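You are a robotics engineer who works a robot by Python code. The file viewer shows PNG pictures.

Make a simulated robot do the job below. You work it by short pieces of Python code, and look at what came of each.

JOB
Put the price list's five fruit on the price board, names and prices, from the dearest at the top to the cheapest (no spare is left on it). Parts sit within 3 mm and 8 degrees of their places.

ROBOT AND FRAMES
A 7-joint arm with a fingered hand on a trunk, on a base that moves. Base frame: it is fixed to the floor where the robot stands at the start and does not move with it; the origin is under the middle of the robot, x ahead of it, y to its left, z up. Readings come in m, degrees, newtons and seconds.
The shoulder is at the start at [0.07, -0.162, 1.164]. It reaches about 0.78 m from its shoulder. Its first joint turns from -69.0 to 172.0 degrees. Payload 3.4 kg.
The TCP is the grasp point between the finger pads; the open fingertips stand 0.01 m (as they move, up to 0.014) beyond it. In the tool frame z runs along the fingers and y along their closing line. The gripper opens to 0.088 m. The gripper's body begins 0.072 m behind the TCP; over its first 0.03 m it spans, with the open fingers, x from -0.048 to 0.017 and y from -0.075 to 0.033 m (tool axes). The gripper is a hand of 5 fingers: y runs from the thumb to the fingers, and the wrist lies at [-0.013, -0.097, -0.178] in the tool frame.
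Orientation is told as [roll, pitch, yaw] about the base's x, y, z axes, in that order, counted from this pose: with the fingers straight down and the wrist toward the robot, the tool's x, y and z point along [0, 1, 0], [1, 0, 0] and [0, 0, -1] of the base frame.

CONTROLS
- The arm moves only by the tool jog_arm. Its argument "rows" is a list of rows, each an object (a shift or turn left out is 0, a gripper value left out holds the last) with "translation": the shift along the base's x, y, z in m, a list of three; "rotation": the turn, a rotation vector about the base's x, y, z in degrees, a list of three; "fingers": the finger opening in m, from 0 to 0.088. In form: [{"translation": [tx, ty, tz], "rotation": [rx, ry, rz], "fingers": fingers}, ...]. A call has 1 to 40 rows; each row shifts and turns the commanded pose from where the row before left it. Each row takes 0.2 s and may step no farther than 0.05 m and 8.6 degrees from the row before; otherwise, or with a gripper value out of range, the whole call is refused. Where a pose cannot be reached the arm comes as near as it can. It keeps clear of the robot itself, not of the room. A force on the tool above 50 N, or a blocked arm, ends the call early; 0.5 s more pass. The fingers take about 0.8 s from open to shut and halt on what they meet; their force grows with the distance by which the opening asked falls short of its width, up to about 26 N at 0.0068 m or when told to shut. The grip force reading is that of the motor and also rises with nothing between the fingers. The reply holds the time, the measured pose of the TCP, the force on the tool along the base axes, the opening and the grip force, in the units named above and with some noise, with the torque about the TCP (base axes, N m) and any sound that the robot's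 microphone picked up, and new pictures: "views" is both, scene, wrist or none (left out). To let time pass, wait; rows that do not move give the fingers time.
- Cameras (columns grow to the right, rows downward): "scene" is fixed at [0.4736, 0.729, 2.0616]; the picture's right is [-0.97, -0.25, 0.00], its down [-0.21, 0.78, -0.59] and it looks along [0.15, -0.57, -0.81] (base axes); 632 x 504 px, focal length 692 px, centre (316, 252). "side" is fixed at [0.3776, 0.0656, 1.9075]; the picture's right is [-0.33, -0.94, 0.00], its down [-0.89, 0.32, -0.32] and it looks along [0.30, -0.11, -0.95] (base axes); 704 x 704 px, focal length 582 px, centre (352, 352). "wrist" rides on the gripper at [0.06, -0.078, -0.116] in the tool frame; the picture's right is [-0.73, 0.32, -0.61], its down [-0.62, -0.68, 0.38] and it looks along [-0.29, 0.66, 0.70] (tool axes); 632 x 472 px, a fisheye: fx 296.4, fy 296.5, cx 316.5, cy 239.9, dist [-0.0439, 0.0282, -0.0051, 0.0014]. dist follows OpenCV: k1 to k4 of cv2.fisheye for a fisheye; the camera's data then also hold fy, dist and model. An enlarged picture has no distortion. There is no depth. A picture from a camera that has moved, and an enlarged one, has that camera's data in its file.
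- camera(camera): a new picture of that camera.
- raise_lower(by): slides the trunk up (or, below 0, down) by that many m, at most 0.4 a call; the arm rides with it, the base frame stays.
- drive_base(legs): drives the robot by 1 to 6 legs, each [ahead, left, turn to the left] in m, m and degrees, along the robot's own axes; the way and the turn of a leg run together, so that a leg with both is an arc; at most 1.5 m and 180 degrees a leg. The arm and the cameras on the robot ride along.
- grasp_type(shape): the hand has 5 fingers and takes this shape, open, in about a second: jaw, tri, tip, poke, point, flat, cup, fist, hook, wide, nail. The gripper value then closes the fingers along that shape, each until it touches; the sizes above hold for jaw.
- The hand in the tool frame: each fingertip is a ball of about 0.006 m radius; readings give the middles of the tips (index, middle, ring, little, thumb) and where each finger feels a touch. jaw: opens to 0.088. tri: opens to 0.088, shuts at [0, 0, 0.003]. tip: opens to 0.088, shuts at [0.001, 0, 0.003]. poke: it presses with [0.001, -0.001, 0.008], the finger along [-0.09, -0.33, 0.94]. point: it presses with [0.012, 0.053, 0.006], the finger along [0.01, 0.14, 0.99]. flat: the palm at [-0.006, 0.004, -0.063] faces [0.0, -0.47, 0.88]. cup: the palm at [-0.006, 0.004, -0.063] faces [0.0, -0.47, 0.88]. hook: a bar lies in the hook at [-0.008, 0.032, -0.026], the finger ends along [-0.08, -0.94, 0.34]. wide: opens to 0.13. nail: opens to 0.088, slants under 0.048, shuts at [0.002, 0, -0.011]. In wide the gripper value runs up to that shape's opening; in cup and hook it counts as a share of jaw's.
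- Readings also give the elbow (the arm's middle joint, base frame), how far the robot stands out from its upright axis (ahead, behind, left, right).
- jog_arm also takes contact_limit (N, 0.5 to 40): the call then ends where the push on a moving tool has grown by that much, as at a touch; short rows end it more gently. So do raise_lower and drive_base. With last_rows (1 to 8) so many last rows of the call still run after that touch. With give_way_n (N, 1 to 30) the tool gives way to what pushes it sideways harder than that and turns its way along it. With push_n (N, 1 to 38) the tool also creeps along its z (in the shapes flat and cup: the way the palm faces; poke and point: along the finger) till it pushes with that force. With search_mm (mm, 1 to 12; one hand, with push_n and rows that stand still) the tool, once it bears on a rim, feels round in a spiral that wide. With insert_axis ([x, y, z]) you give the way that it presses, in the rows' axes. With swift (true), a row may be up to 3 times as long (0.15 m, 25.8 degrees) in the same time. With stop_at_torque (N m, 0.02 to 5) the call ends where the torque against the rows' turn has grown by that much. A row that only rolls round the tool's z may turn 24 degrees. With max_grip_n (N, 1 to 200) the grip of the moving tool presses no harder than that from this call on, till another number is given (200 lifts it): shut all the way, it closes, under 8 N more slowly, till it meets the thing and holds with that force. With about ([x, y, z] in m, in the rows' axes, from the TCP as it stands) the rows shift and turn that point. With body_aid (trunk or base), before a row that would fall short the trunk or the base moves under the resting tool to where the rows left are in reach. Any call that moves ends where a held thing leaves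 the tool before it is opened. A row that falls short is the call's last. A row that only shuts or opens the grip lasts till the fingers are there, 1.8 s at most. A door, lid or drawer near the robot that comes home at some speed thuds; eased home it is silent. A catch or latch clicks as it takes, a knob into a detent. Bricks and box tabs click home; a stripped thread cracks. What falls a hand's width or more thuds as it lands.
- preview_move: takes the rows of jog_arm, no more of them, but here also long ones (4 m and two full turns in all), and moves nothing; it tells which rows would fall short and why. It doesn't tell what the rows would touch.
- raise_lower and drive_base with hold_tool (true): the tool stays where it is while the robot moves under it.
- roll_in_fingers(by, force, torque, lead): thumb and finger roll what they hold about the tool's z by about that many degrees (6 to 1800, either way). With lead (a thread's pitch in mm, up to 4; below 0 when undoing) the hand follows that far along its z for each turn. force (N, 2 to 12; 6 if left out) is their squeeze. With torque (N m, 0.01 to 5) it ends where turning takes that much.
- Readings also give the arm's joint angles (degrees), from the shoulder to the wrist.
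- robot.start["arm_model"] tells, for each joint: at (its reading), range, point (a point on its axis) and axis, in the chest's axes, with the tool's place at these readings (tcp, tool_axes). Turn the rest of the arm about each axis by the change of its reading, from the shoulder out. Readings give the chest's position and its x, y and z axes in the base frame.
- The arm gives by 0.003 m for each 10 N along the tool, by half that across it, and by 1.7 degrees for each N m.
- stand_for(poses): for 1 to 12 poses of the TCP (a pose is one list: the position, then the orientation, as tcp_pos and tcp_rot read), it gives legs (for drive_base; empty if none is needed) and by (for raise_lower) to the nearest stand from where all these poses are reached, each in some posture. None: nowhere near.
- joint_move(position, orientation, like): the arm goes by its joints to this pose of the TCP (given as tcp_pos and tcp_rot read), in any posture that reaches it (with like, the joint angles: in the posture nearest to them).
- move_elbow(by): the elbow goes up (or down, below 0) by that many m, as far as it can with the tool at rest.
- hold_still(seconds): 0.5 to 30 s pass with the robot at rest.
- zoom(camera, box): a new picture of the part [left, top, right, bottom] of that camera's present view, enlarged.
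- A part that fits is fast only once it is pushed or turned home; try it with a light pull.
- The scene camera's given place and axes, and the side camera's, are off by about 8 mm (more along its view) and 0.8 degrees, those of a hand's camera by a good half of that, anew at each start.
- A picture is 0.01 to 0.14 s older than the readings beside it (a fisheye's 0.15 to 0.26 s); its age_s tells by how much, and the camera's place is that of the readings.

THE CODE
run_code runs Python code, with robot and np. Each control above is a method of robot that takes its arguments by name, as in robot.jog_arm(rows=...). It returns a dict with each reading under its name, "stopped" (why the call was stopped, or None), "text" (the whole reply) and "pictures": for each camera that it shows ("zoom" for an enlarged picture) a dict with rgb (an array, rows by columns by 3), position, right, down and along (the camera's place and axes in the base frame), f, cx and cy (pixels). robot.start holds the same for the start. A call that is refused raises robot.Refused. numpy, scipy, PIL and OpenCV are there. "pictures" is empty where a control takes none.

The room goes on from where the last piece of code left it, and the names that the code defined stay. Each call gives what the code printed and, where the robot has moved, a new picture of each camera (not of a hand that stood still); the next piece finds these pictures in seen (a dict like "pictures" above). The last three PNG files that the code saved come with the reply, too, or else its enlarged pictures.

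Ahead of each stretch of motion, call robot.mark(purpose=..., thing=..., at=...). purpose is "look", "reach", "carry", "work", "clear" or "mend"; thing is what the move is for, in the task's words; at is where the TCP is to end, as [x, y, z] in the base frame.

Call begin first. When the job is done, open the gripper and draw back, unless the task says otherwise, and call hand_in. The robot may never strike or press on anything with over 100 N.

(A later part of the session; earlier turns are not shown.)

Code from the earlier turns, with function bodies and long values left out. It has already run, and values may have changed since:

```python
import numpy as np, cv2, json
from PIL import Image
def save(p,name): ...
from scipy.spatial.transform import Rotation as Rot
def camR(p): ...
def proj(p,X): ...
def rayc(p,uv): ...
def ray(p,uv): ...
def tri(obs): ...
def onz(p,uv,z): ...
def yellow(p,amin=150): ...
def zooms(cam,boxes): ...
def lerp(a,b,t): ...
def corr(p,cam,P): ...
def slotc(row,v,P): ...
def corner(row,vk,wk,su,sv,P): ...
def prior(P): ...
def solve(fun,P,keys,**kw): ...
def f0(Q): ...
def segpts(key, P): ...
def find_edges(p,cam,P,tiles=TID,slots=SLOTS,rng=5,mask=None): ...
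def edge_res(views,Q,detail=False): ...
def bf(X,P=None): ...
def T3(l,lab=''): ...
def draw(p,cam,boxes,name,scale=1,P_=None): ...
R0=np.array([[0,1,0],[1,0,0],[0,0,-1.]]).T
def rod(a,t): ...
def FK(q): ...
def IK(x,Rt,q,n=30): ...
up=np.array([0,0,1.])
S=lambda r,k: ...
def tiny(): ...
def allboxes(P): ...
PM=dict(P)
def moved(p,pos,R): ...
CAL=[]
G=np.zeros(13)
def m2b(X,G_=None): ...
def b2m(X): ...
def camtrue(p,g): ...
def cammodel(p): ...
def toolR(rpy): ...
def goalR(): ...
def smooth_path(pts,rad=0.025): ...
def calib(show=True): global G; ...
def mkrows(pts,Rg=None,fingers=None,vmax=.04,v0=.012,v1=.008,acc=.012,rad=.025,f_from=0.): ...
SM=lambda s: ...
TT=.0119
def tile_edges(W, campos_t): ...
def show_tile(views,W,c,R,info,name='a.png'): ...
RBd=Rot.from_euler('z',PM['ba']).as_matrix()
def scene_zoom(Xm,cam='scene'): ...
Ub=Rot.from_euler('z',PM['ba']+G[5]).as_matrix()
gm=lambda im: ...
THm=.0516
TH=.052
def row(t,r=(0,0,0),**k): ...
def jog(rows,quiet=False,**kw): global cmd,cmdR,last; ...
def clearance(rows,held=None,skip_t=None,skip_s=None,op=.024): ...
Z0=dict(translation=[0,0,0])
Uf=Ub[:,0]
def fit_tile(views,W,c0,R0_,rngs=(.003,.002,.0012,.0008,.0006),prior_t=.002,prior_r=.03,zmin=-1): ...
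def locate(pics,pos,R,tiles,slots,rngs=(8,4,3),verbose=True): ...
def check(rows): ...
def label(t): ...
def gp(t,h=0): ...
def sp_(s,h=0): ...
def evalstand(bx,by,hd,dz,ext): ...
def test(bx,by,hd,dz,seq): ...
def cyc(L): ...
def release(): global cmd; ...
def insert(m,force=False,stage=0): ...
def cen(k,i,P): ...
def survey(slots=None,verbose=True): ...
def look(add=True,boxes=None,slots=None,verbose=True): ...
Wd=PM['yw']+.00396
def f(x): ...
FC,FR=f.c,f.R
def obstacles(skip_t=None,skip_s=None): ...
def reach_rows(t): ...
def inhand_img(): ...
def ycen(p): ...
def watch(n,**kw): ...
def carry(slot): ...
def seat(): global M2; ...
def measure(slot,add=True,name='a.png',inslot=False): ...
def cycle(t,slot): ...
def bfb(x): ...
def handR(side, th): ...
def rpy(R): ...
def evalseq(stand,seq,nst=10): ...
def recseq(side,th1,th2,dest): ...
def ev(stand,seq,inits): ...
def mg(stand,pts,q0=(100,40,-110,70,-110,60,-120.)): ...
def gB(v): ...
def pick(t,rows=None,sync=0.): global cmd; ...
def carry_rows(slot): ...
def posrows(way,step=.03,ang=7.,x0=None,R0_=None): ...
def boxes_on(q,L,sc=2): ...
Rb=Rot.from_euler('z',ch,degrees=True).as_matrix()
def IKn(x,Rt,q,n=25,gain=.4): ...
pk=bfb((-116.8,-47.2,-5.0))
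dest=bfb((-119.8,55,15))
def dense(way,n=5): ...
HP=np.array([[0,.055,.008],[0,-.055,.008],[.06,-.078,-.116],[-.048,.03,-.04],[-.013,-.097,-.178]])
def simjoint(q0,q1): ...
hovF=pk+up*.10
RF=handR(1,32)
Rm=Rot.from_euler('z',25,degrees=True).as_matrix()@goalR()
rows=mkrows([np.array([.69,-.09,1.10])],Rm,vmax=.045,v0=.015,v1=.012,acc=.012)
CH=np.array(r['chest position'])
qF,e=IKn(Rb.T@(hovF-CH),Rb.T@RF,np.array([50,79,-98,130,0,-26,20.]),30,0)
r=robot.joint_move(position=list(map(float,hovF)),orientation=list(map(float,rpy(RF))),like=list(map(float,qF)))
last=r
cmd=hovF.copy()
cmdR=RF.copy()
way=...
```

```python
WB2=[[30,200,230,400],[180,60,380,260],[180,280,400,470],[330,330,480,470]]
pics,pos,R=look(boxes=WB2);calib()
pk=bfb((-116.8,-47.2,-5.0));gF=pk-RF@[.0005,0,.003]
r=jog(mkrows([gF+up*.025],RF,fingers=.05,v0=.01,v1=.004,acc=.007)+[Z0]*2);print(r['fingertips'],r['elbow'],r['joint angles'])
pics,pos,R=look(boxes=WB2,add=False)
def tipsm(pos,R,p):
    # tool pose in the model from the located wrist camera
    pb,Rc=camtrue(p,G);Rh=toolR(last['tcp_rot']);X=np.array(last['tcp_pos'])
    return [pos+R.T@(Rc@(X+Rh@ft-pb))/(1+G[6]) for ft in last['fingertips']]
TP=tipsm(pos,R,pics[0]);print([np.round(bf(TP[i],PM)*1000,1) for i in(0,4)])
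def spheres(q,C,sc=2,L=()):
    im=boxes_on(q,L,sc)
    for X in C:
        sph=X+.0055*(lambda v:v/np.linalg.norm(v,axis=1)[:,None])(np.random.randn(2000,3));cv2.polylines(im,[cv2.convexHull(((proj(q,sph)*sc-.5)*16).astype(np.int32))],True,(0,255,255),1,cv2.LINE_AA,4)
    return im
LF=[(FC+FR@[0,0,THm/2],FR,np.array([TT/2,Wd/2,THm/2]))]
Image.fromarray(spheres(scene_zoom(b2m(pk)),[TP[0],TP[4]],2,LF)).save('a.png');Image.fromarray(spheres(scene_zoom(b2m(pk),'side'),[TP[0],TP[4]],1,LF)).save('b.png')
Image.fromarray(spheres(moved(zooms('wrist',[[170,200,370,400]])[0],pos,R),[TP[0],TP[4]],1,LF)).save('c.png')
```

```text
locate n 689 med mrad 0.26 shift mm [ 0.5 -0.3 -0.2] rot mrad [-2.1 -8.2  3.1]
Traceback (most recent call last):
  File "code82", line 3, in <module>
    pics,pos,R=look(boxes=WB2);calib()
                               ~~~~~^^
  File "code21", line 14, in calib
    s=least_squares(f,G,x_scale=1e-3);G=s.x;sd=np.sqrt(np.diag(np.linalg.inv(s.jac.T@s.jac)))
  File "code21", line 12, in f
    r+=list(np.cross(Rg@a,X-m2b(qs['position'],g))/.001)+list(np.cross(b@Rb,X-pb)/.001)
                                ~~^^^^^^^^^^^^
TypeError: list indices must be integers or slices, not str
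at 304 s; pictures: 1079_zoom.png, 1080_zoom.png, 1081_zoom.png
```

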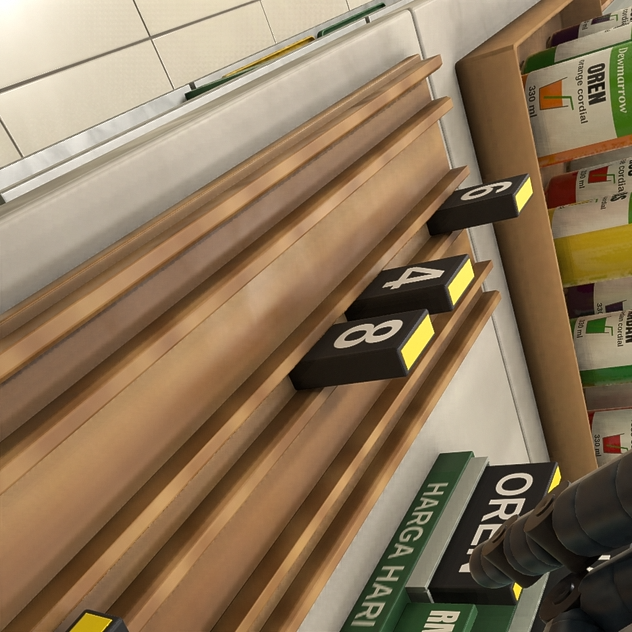

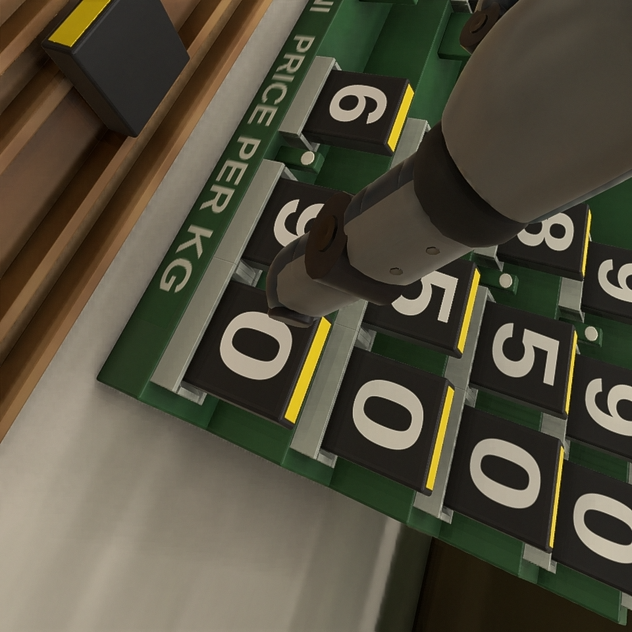

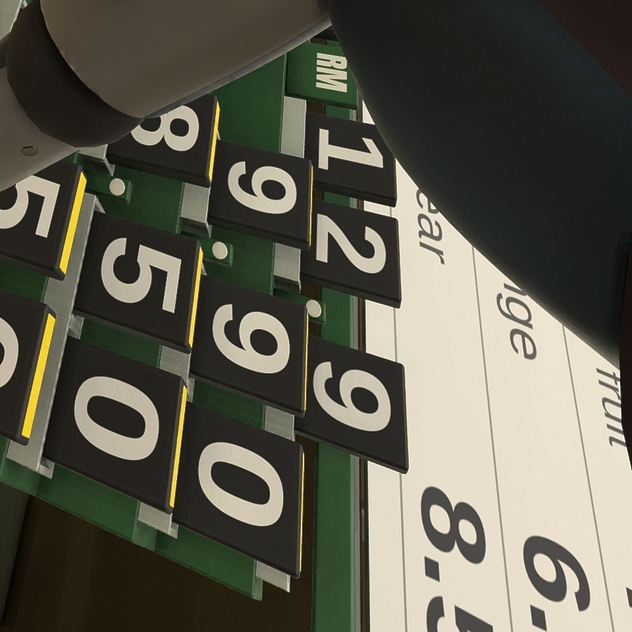

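```python
CAL.pop()
pk=bfb((-116.8,-47.2,-5.0));gF=pk-RF@[.0005,0,.003]
r=jog(mkrows([gF+up*.025],RF,fingers=.05,v0=.01,v1=.004,acc=.007)+[Z0]*2);print(r['fingertips'],r['elbow'],r['joint angles'])
pics,pos,R=look(boxes=WB2,add=False)
def tipsm(pos,R,p):
    pb,Rc=camtrue(p,G);Rh=toolR(last['tcp_rot']);X=np.array(last['tcp_pos'])
    return [pos+R.T@(Rc@(X+Rh@ft-pb))/(1+G[6]) for ft in last['fingertips']]
TP=tipsm(pos,R,pics[0]);print([np.round(bf(TP[i],PM)*1000,1) for i in(0,4)])
def spheres(q,C,sc=2,L=()):
    im=boxes_on(q,L,sc)
    for X in C:
        sph=X+.0055*(lambda v:v/np.linalg.norm(v,axis=1)[:,None])(np.random.randn(2000,3));cv2.polylines(im,[cv2.convexHull(((proj(q,sph)*sc-.5)*16).astype(np.int32))],True,(0,255,255),1,cv2.LINE_AA,4)
    return im
LF=[(FC+FR@[0,0,THm/2],FR,np.array([TT/2,Wd/2,THm/2]))]
Image.fromarray(spheres(scene_zoom(b2m(pk)),[TP[0],TP[4]],2,LF)).save('a.png');Image.fromarray(spheres(scene_zoom(b2m(pk),'side'),[TP[0],TP[4]],1,LF)).save('b.png')
Image.fromarray(spheres(moved(zooms('wrist',[[170,200,370,400]])[0],pos,R),[TP[0],TP[4]],1,LF)).save('c.png')
```

```text
t 305.8 pos [0.6025, -0.0552, 0.9079] err [-0.2  1.8  1.7] rot [-31.7, -0.1, 82.8] F [0.14, 0.01, -0.41] w 0.0506 g 0.0 stop  []
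[[-0.0007, 0.0309, 0.0042], [-0.0069, -0.0034, -0.0392], [-0.0211, -0.0061, -0.0466], [-0.03, -0.0065, -0.0522], [-0.0003, -0.031, 0.0032]] [0.4364, -0.3352, 1.2292] [35.7, 70.6, -90.9, 118.4, -15.3, -23.3, 29.8]
locate n 354 med mrad 0.34 shift mm [ 1.4 -0.5  0.7] rot mrad [-0.5 -0.7  0.5]
[array([-114.1,  -15.1,   21.9]), array([-115.1,  -76.4,   22.4])]
at 306 s; pictures: scene, wrist, side, a.png, b.png, c.png
```

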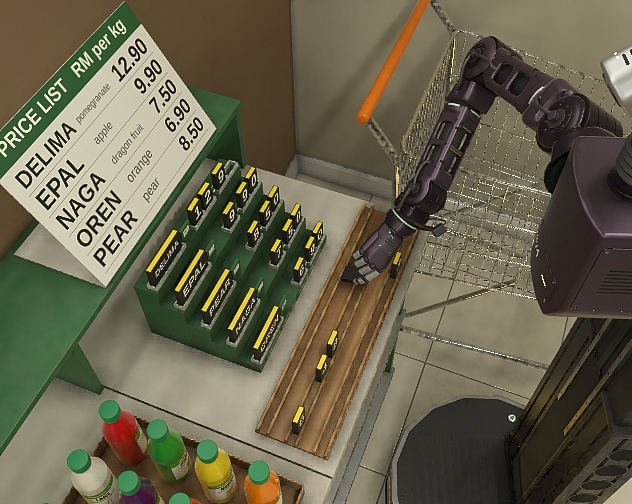

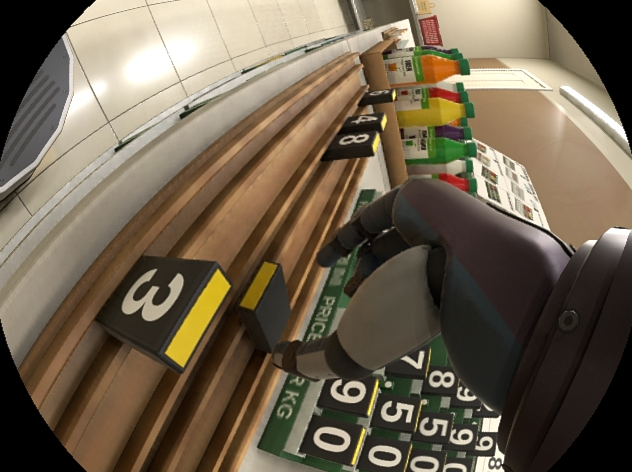

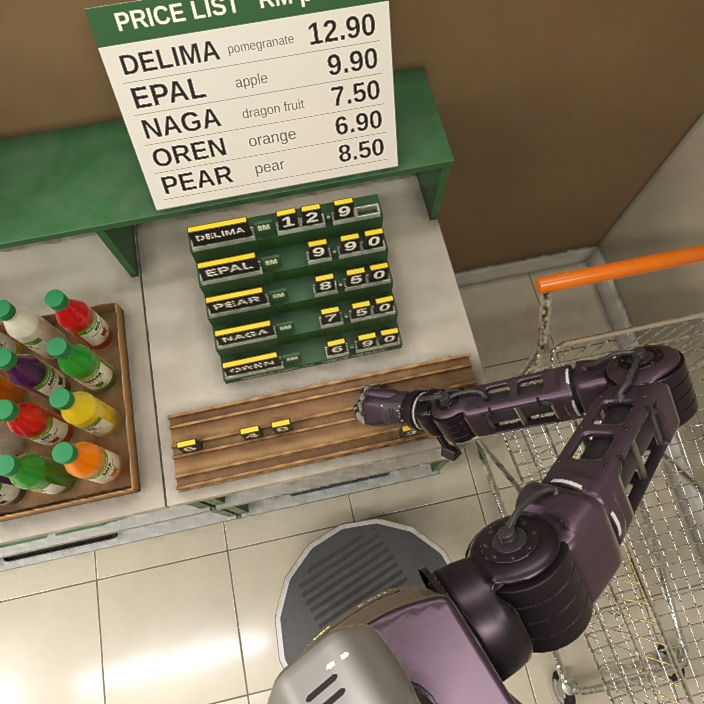

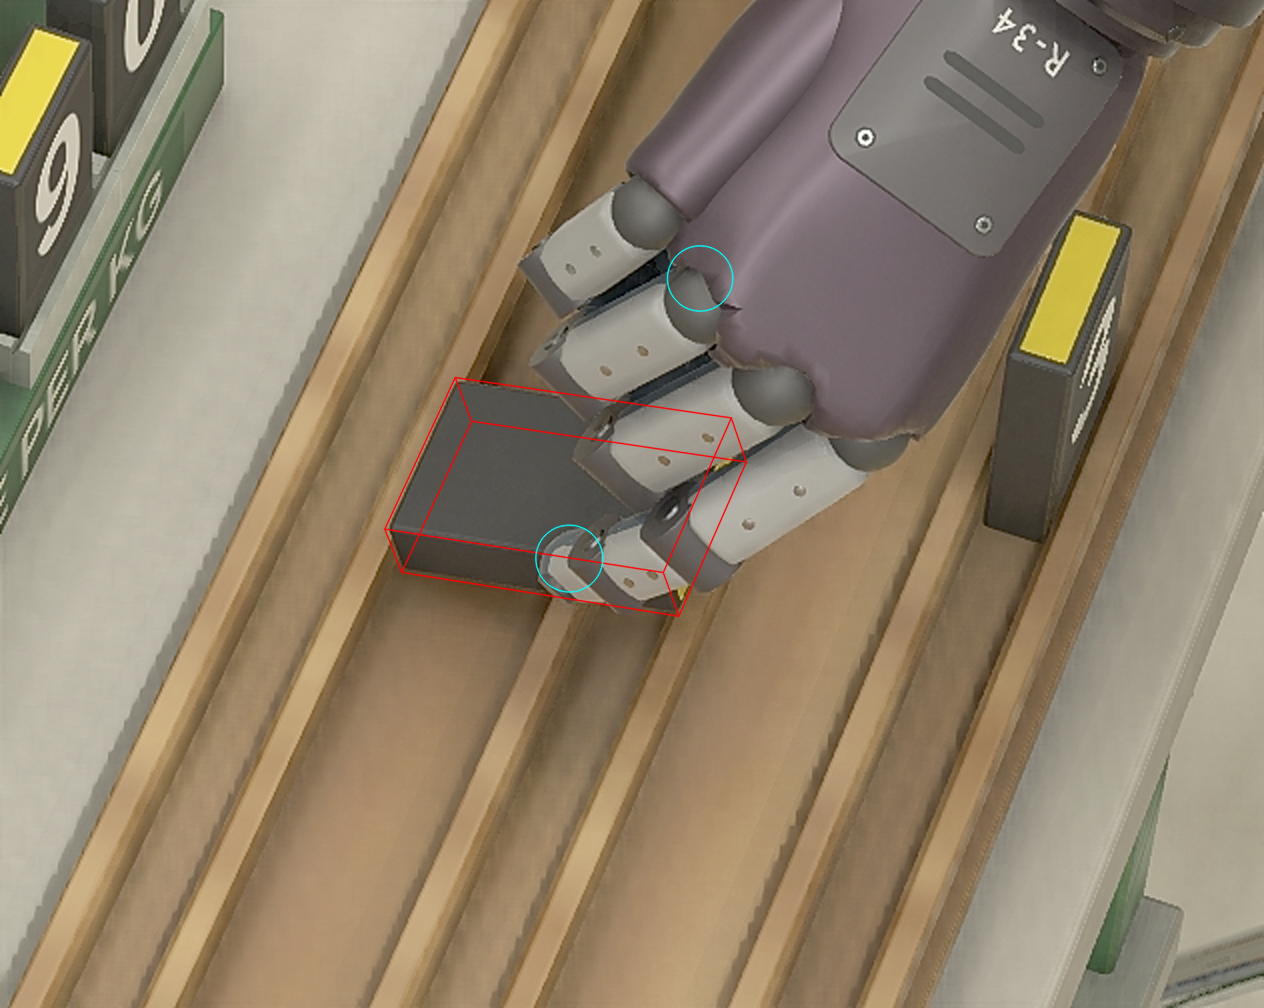

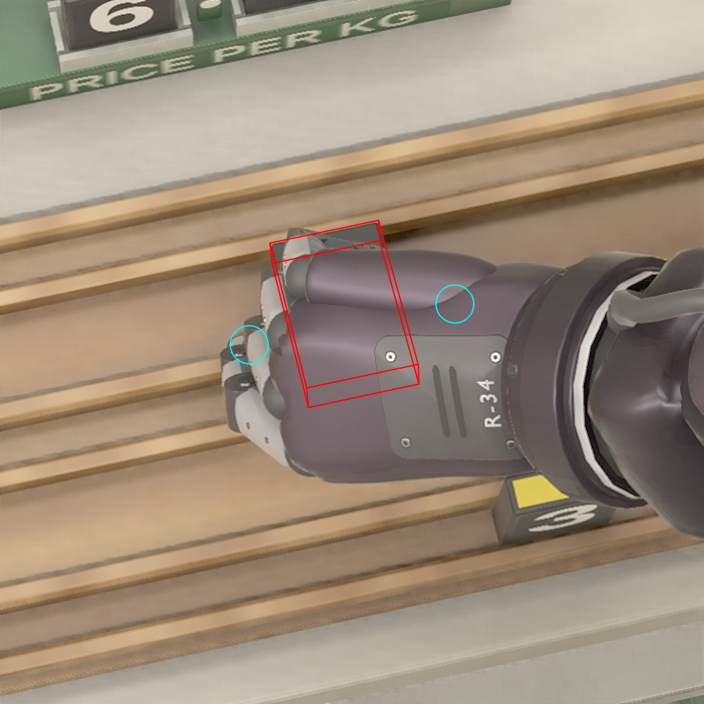

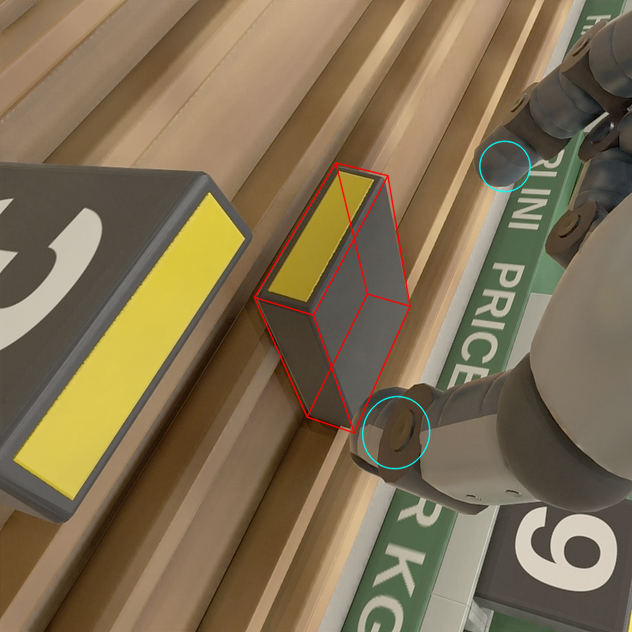

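```python
r=jog([row((-.4,-.2,-5)),row((-.4,-.3,-5))]+[row((0,0,-5))]*2+[row((0,0,-3.5)),row((0,0,-2)),Z0,Z0],contact_limit=3);print(r['fingertips'],r.get('touch'))
pics,pos,R=look(boxes=WB2,add=False);TP=tipsm(pos,R,pics[0]);print([np.round(bf(TP[i],PM)*1000,1) for i in(0,4)],np.round(bf(b2m(np.array(r['tcp_pos'])+toolR(r['tcp_rot'])@[0,0,.003]),PM)*1000,1))
Image.fromarray(spheres(scene_zoom(b2m(pk)),[TP[0],TP[4]],2,LF)).save('a.png')
Image.fromarray(spheres(moved(zooms('wrist',[[210,210,370,380]])[0],pos,R),[TP[0],TP[4]],2,LF)).save('c.png')
```

```text
t 307.6 pos [0.6032, -0.0567, 0.8819] err [1.3 0.7 1.2] rot [-31.8, 0.0, 82.9] F [0.59, 0.31, -0.04] w 0.0506 g 0.0 stop  []
[[-0.0007, 0.0309, 0.0042], [-0.0069, -0.0034, -0.0392], [-0.0211, -0.0061, -0.0466], [-0.03, -0.0065, -0.0522], [-0.0003, -0.031, 0.0032]] None
locate n 225 med mrad 0.43 shift mm [-0.  -0.8 -0.4] rot mrad [-1.7 -1.1 -1.1]
[array([-114.5,  -17.3,   -5.2]), array([-115.4,  -78.6,   -4.4])] [-116.   -46.9   -4.1]
at 308 s; pictures: scene, wrist, side, a.png, c.png
```

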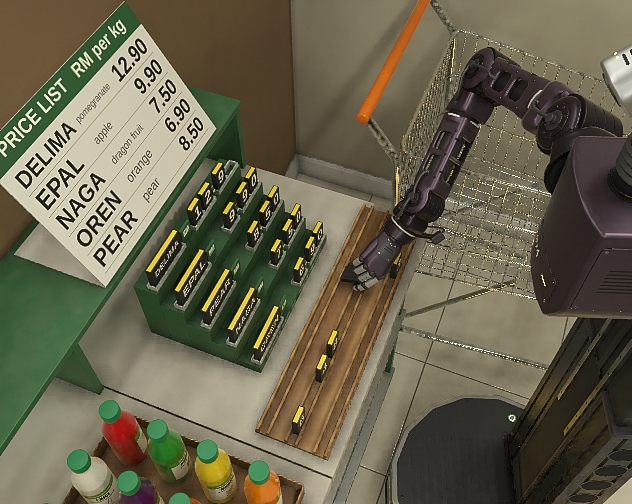

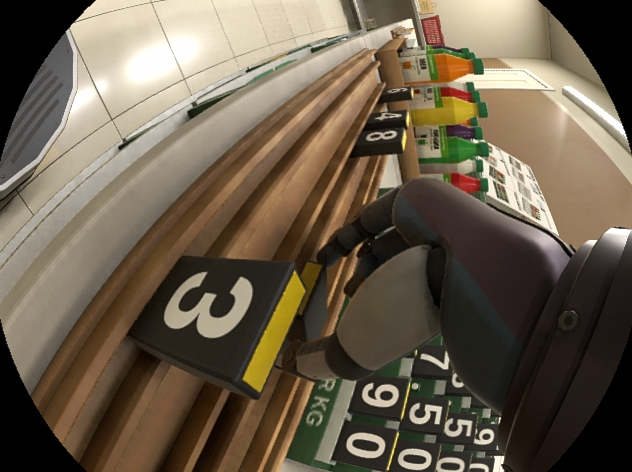

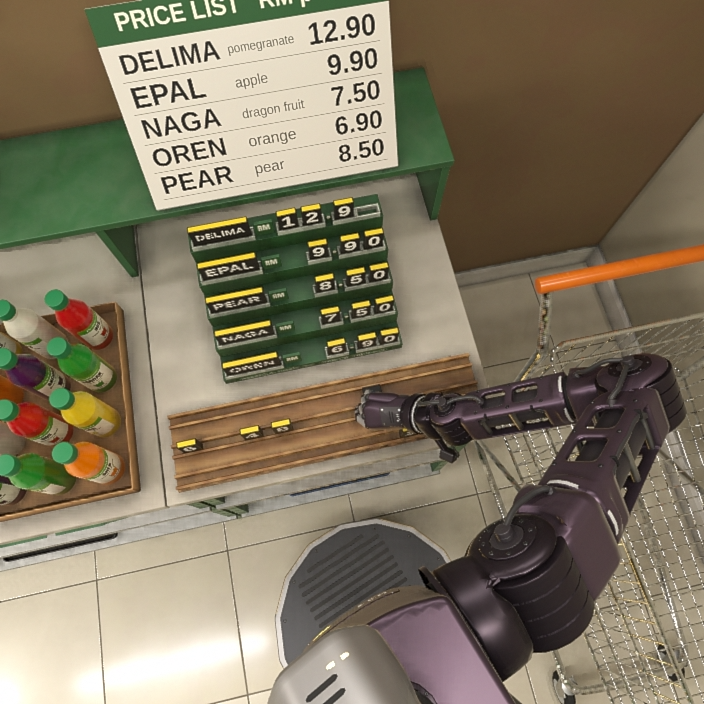

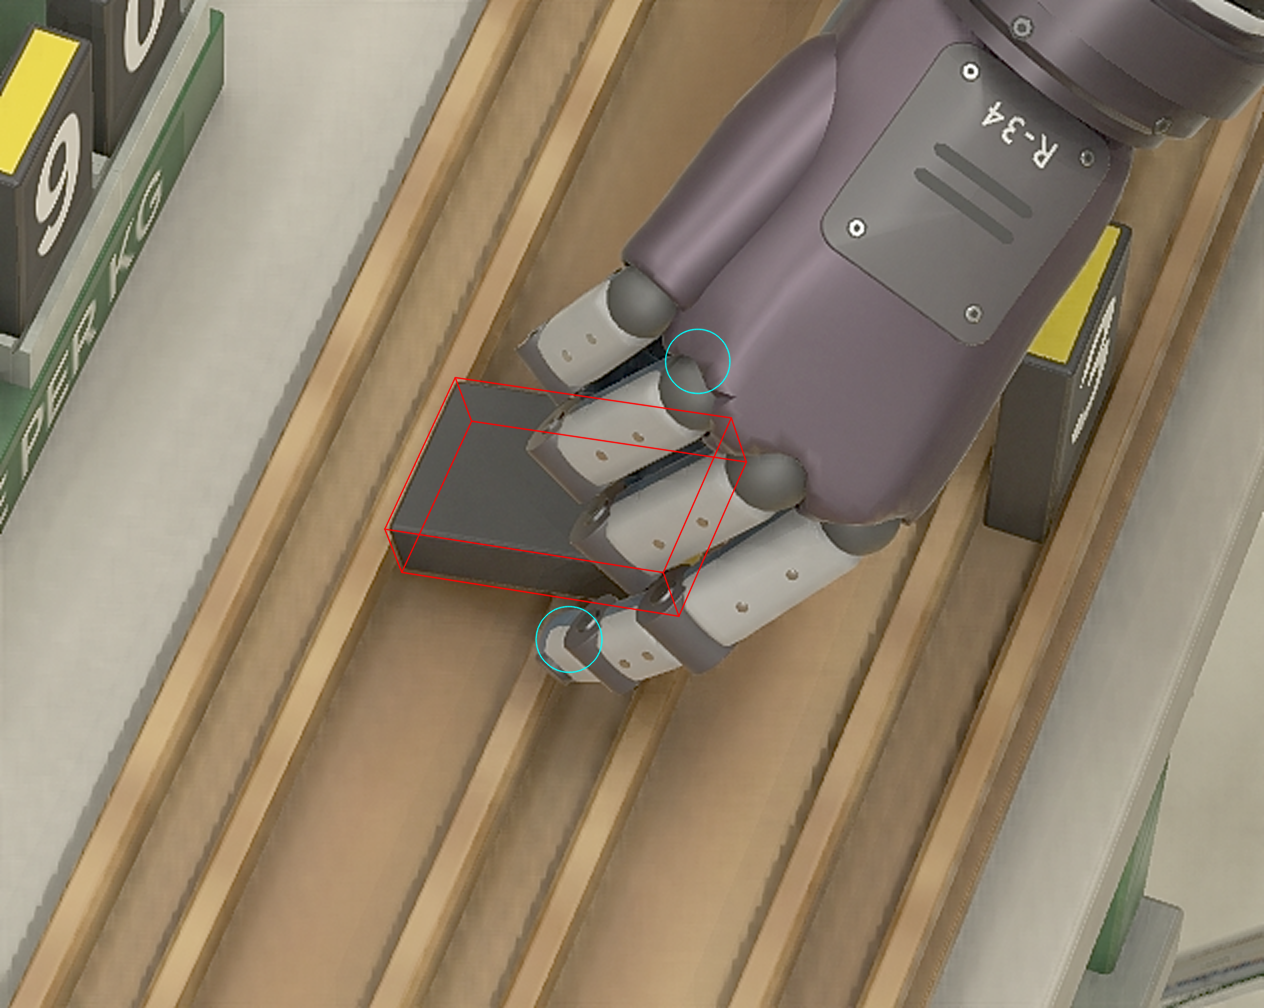

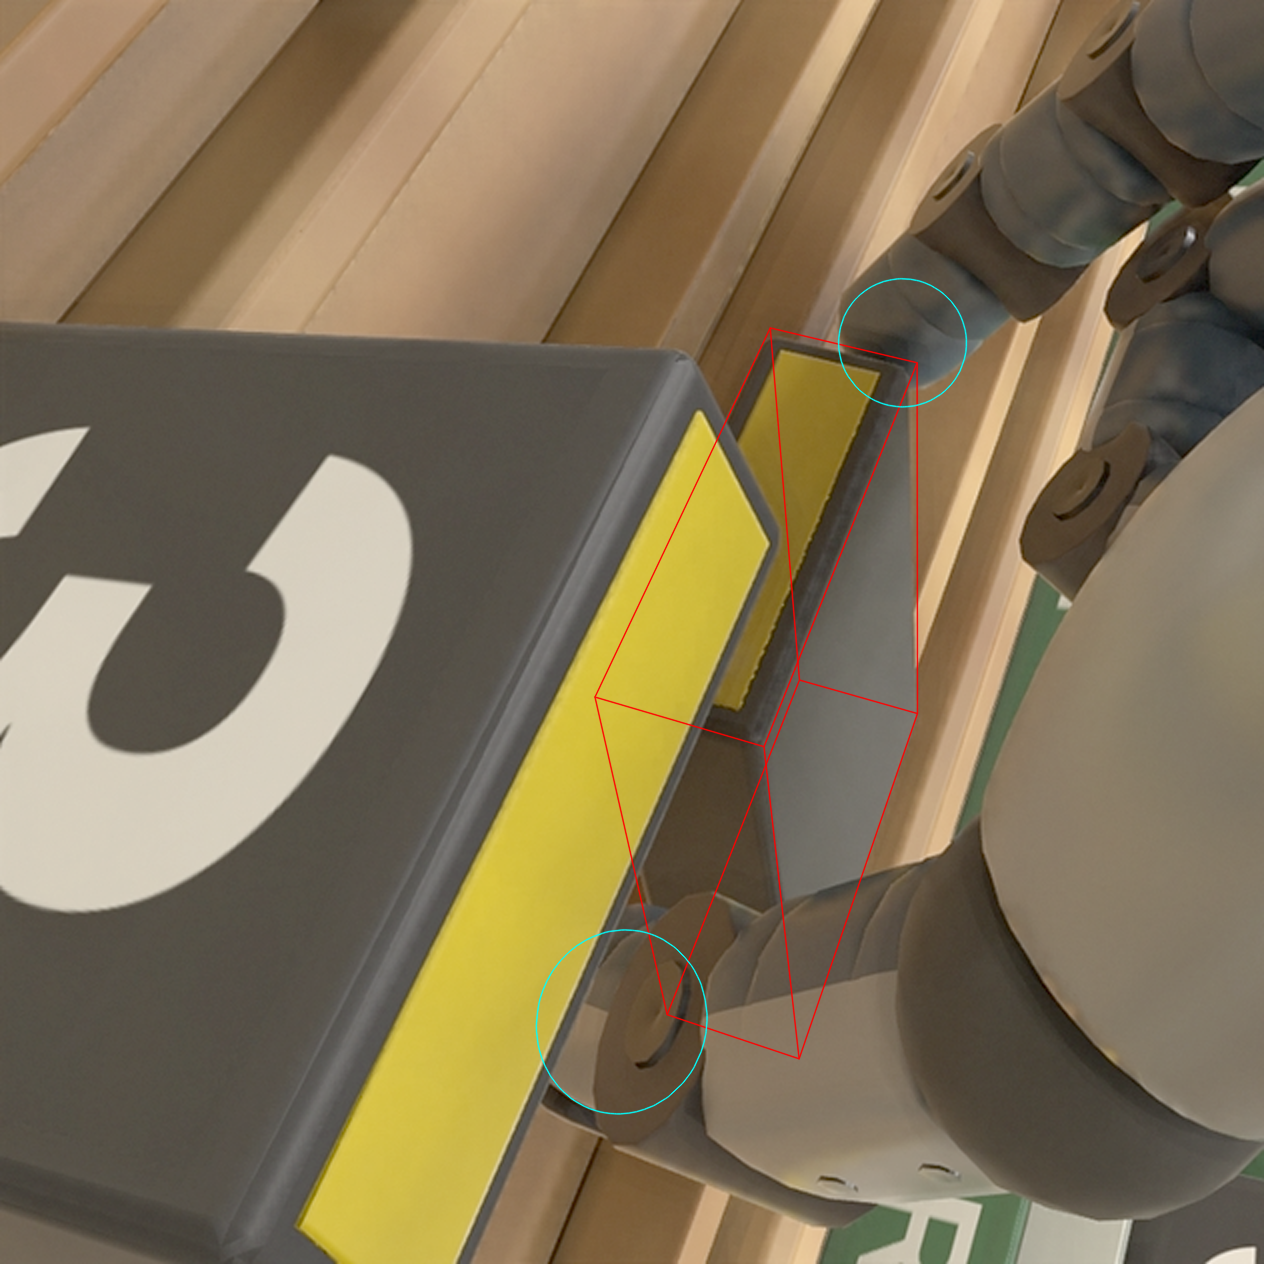

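```python
import inspect
print('FC',FC,bf(FC,PM)*1000,'FR',RBd.T@FR, 'Wd',Wd,'TT',TT,'THm',THm,'TH',TH)
print('cmd',cmd,'cmdR',cmdR, 'R0',R0,'RBd',RBd,'Ub',Ub,'Uf',Uf)
print({k:round(v,4) for k,v in PM.items() if k.startswith(('f5','f7','m0','m2','m3','y','zt','h','ba'))})
```

```text
FC [ 0.63413054 -0.06191569  0.87575011] [-78.37543612 -47.16616154 -16.34124627] FR [[ 0.28272715  0.00206375 -0.95919816]
 [ 0.0063438   0.99997179  0.00402133]
 [ 0.9591794  -0.0072219   0.28270608]] Wd 0.033778592375265495 TT 0.0119 THm 0.0516 TH 0.052
cmd [ 0.60188978 -0.05737813  0.88071239] cmdR [[-0.84163977  0.12270297  0.5259149 ]
 [ 0.10405802  0.99244344 -0.06502267]
 [-0.52991926  0.         -0.8480481 ]] R0 [[ 0.  1.  0.]
 [ 1.  0.  0.]
 [ 0.  0. -1.]] RBd [[ 0.99244212  0.12271368  0.        ]
 [-0.12271368  0.99244212 -0.        ]
 [-0.          0.          1.        ]] Ub [[ 0.99244344  0.12270297  0.        ]
 [-0.12270297  0.99244344 -0.        ]
 [-0.          0.          1.        ]] Uf [ 0.99244344 -0.12270297 -0.        ]
{'m0x': np.float64(0.6339), 'm0y': np.float64(0.2745), 'm0a': np.float64(-0.1228), 'm2x': np.float64(0.6206), 'm2y': np.float64(0.1664), 'm2a': np.float64(-0.1225), 'm3x': np.float64(0.6139), 'm3y': np.float64(0.1124), 'm3a': np.float64(-0.1226), 'f5x': np.float64(0.5465), 'f5y': np.float64(0.0109), 'f5a': np.float64(-0.1217), 'f7x': np.float64(0.5331), 'f7y': np.float64(-0.0972), 'f7a': np.float64(-0.1226), 'zt': np.float64(0.9187), 'yw': np.float64(0.0298), 'yW': np.float64(0.0952), 'yd': np.float64(0.008), 'ba': np.float64(-0.123), 'h': np.float64(0.0108)}
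at 308 s; pictures: none, as the robot has not moved
```

```python
cm=FC+FR@[0,0,.03]
a=scene_zoom(cm,'scene');b=scene_zoom(cm,'side');w=zooms('wrist',[[200,170,440,410]])[0]
def sv(p,n): Image.fromarray(np.clip(255*(p['rgb']/255.)**.75,0,255).astype(np.uint8)).save(n)
sv(a,'a.png');sv(b,'b.png');sv(w,'c.png')
```

```text
at 308 s; pictures: a.png, b.png, c.png
```

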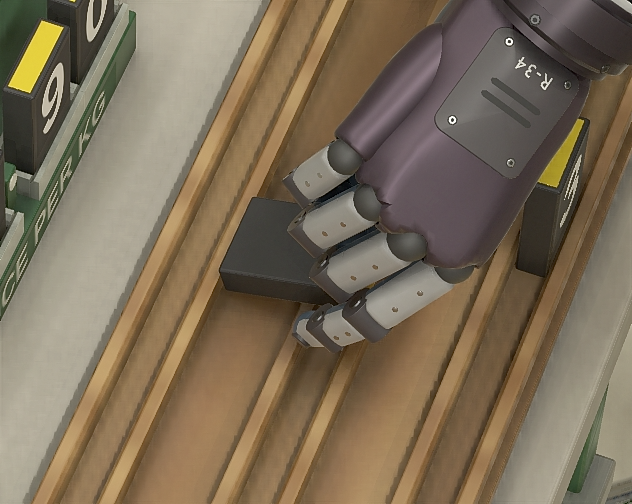

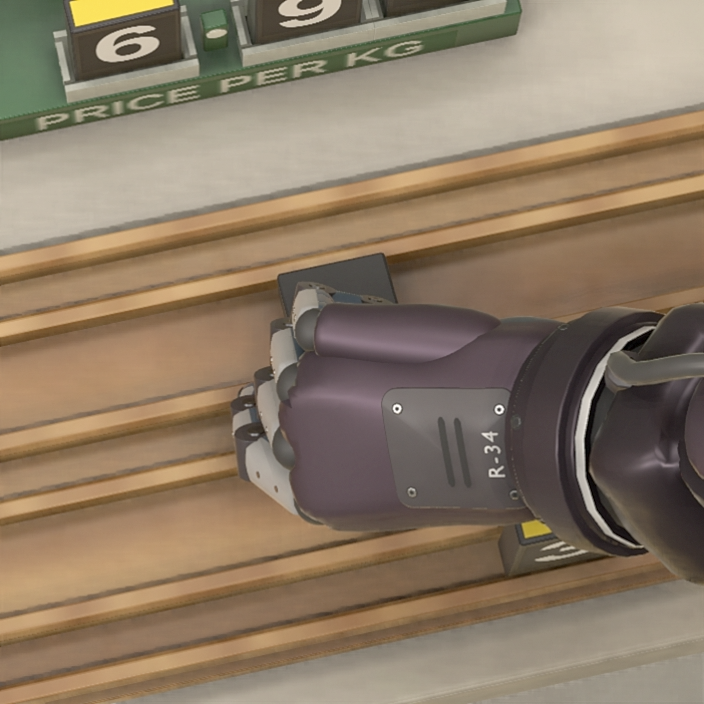

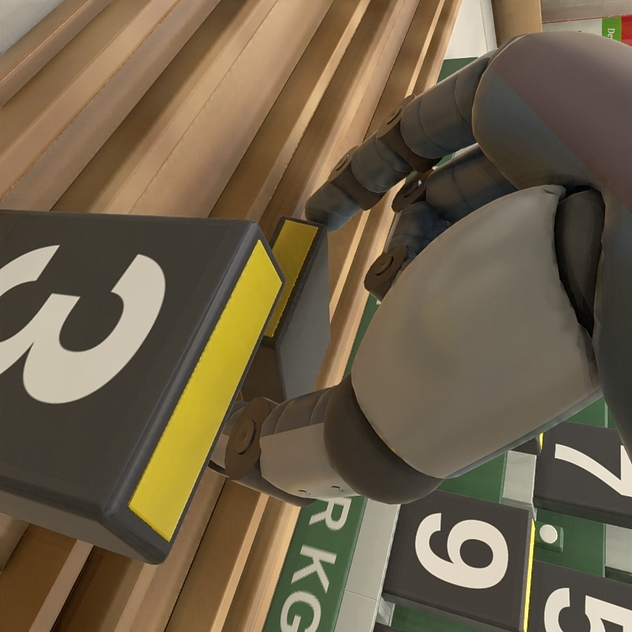

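```python
robot.mark(purpose='mend',thing='the fallen digit tile 0',at=list(map(float,cmd)))
r=jog([dict(fingers=0.)],max_grip_n=5)
for k in range(4):
    print(r.get('touch'),r['fingertips'])
    if 4<r['grip_force']<6.5 and 'touch' in r and all(r['touch'][i] is not None for i in(0,4)): break
    r=jog([Z0,Z0])
print(r['text'])
a=scene_zoom(cm,'scene');b=scene_zoom(cm,'side');w=zooms('wrist',[[200,170,440,410]])[0]
sv(a,'a.png');sv(b,'b.png');sv(w,'c.png')
```

```text
t 309.4 pos [0.6033, -0.0569, 0.8819] err [1.4 0.5 1.2] rot [-31.8, 0.0, 82.8] F [0.16, 0.16, 0.03] w 0.0302 g 5.1 stop  []
[[-0.0005, 0.0165, 0.0026], None, None, None, [0.0003, -0.0179, 0.0017]] [[0.0, 0.0201, 0.0023], [-0.0072, -0.0034, -0.0449], [-0.0196, -0.006, -0.0502], [-0.0305, -0.0064, -0.0561], [0.0001, -0.0218, 0.0023]]
t: 309.4
tcp_pos: [0.6033, -0.0569, 0.8819]
tcp_rot: [-31.8, 0.0, 82.8]
ft_force: [1.2, -1.1, 0.6]
mean force: [0.16, 0.16, 0.03]
torque: [-0.01, -0.02, 0.06]
gripper_width: 0.0302
grip_force: 5.1
shape: tip
fingertips: [[0.0, 0.0201, 0.0023], [-0.0072, -0.0034, -0.0449], [-0.0196, -0.006, -0.0502], [-0.0305, -0.0064, -0.0561], [0.0001, -0.0218, 0.0023]]
touch: [[-0.0005, 0.0165, 0.0026], -, -, -, [0.0003, -0.0179, 0.0017]]
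joint angles: [30.6, 67.6, -87.7, 113.1, -21.0, -21.1, 33.4]
elbow: [0.4329, -0.3269, 1.2112]
joints allow a turn about the tool's z of: [170.0, -160.0]
trunk travel left (down, up): [-0.82, 0.12]
robot x, y, heading: [0.1997, 0.0695, 12.4]
stands out: [0.392, 0.261, 0.261, 0.504]
chest position: [0.1995, 0.0674, 1.3334]
chest axes: [[0.9771, 0.2129, -0.0001], [-0.2129, 0.9771, 0.0021], [0.0005, -0.002, 1.0]]
at 309 s; pictures: scene, wrist, side, a.png, b.png, c.png
```

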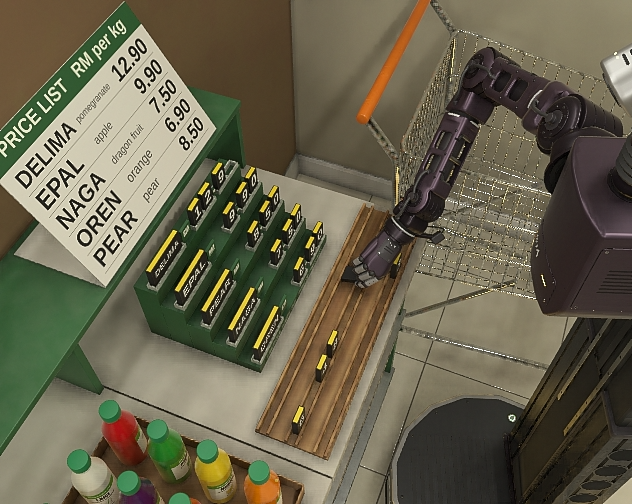

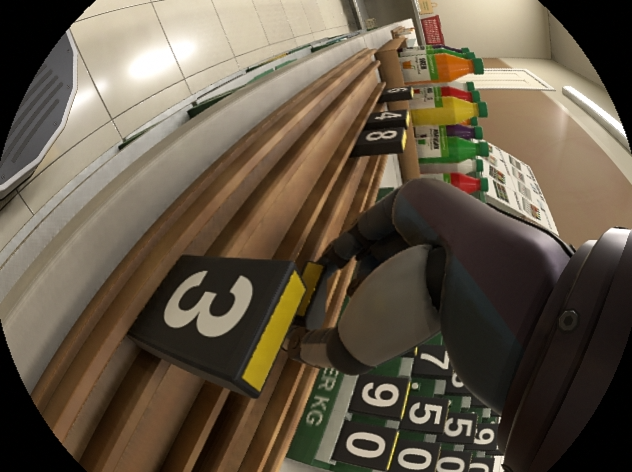

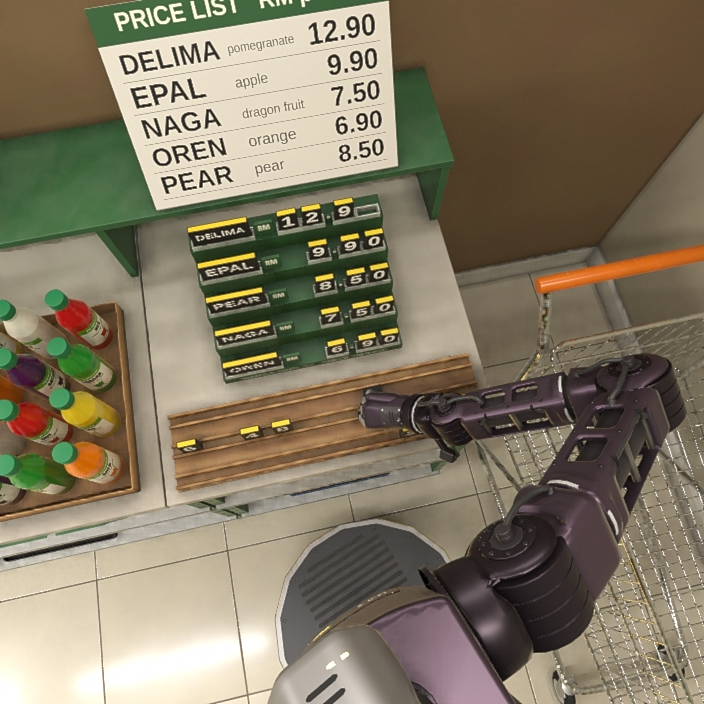

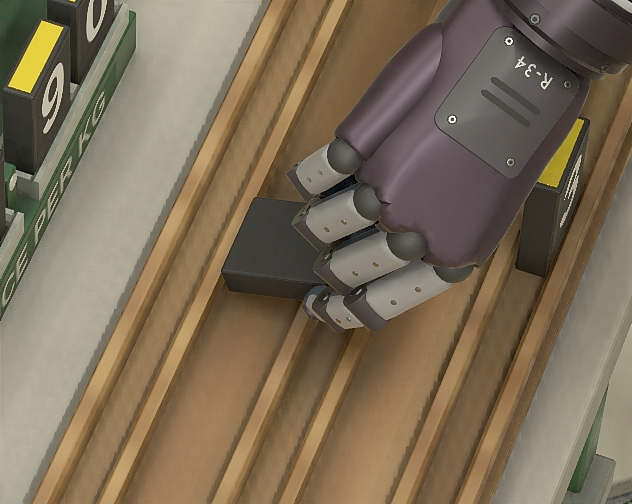

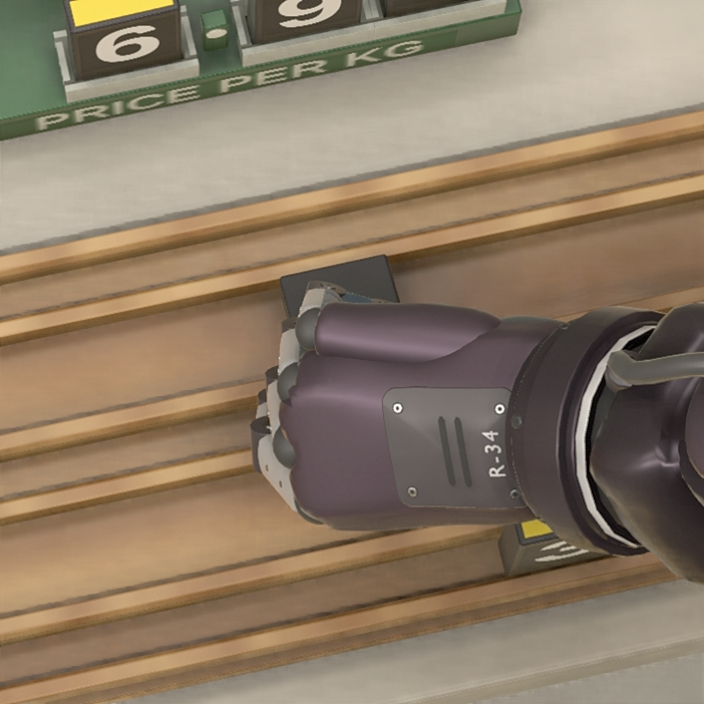

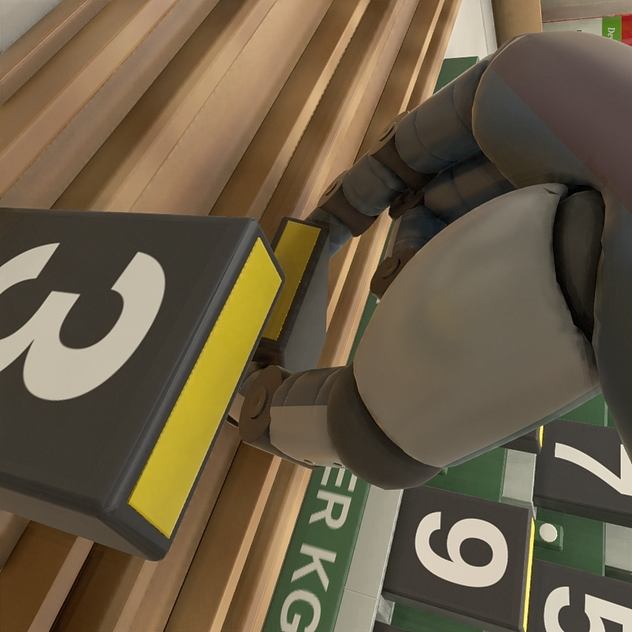

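```python
dest=bfb((-119.8,55,15))
robot.mark(purpose='mend',thing='the fallen digit tile 0, to stand it up in the rack',at=list(map(float,dest)))
rows=[row((0,0,z)) for z in(3,6,10,14,12,5)]
check(rows)
r=jog(rows)
print(r.get('touch'),r['fingertips'],r['joint angles'])
cm=b2m(np.array(r['tcp_pos']))+RBd@[.01,0,-.005]
a=scene_zoom(cm,'scene');b=scene_zoom(cm,'side');w=zooms('wrist',[[200,170,440,410]])[0]
sv(a,'a.png');sv(b,'b.png');sv(w,'c.png')
```

```text
t 311.0 pos [0.6028, -0.0587, 0.9321] err [ 0.9 -1.3  1.4] rot [-31.6, 0.0, 82.9] F [0.6, 0.7, 0.0] w 0.03 g 4.6 stop  []
[[0.0006, 0.0166, 0.0028], None, None, None, [0.0006, -0.0177, 0.0024]] [[0.0, 0.0201, 0.0023], [-0.0071, -0.0024, -0.0479], [-0.0202, -0.0046, -0.0541], [-0.0313, -0.0052, -0.0584], [-0.0001, -0.0235, 0.0025]] [38.9, 73.7, -91.8, 122.7, -9.5, -24.1, 25.6]
at 311 s; pictures: scene, wrist, side, a.png, b.png, c.png
```

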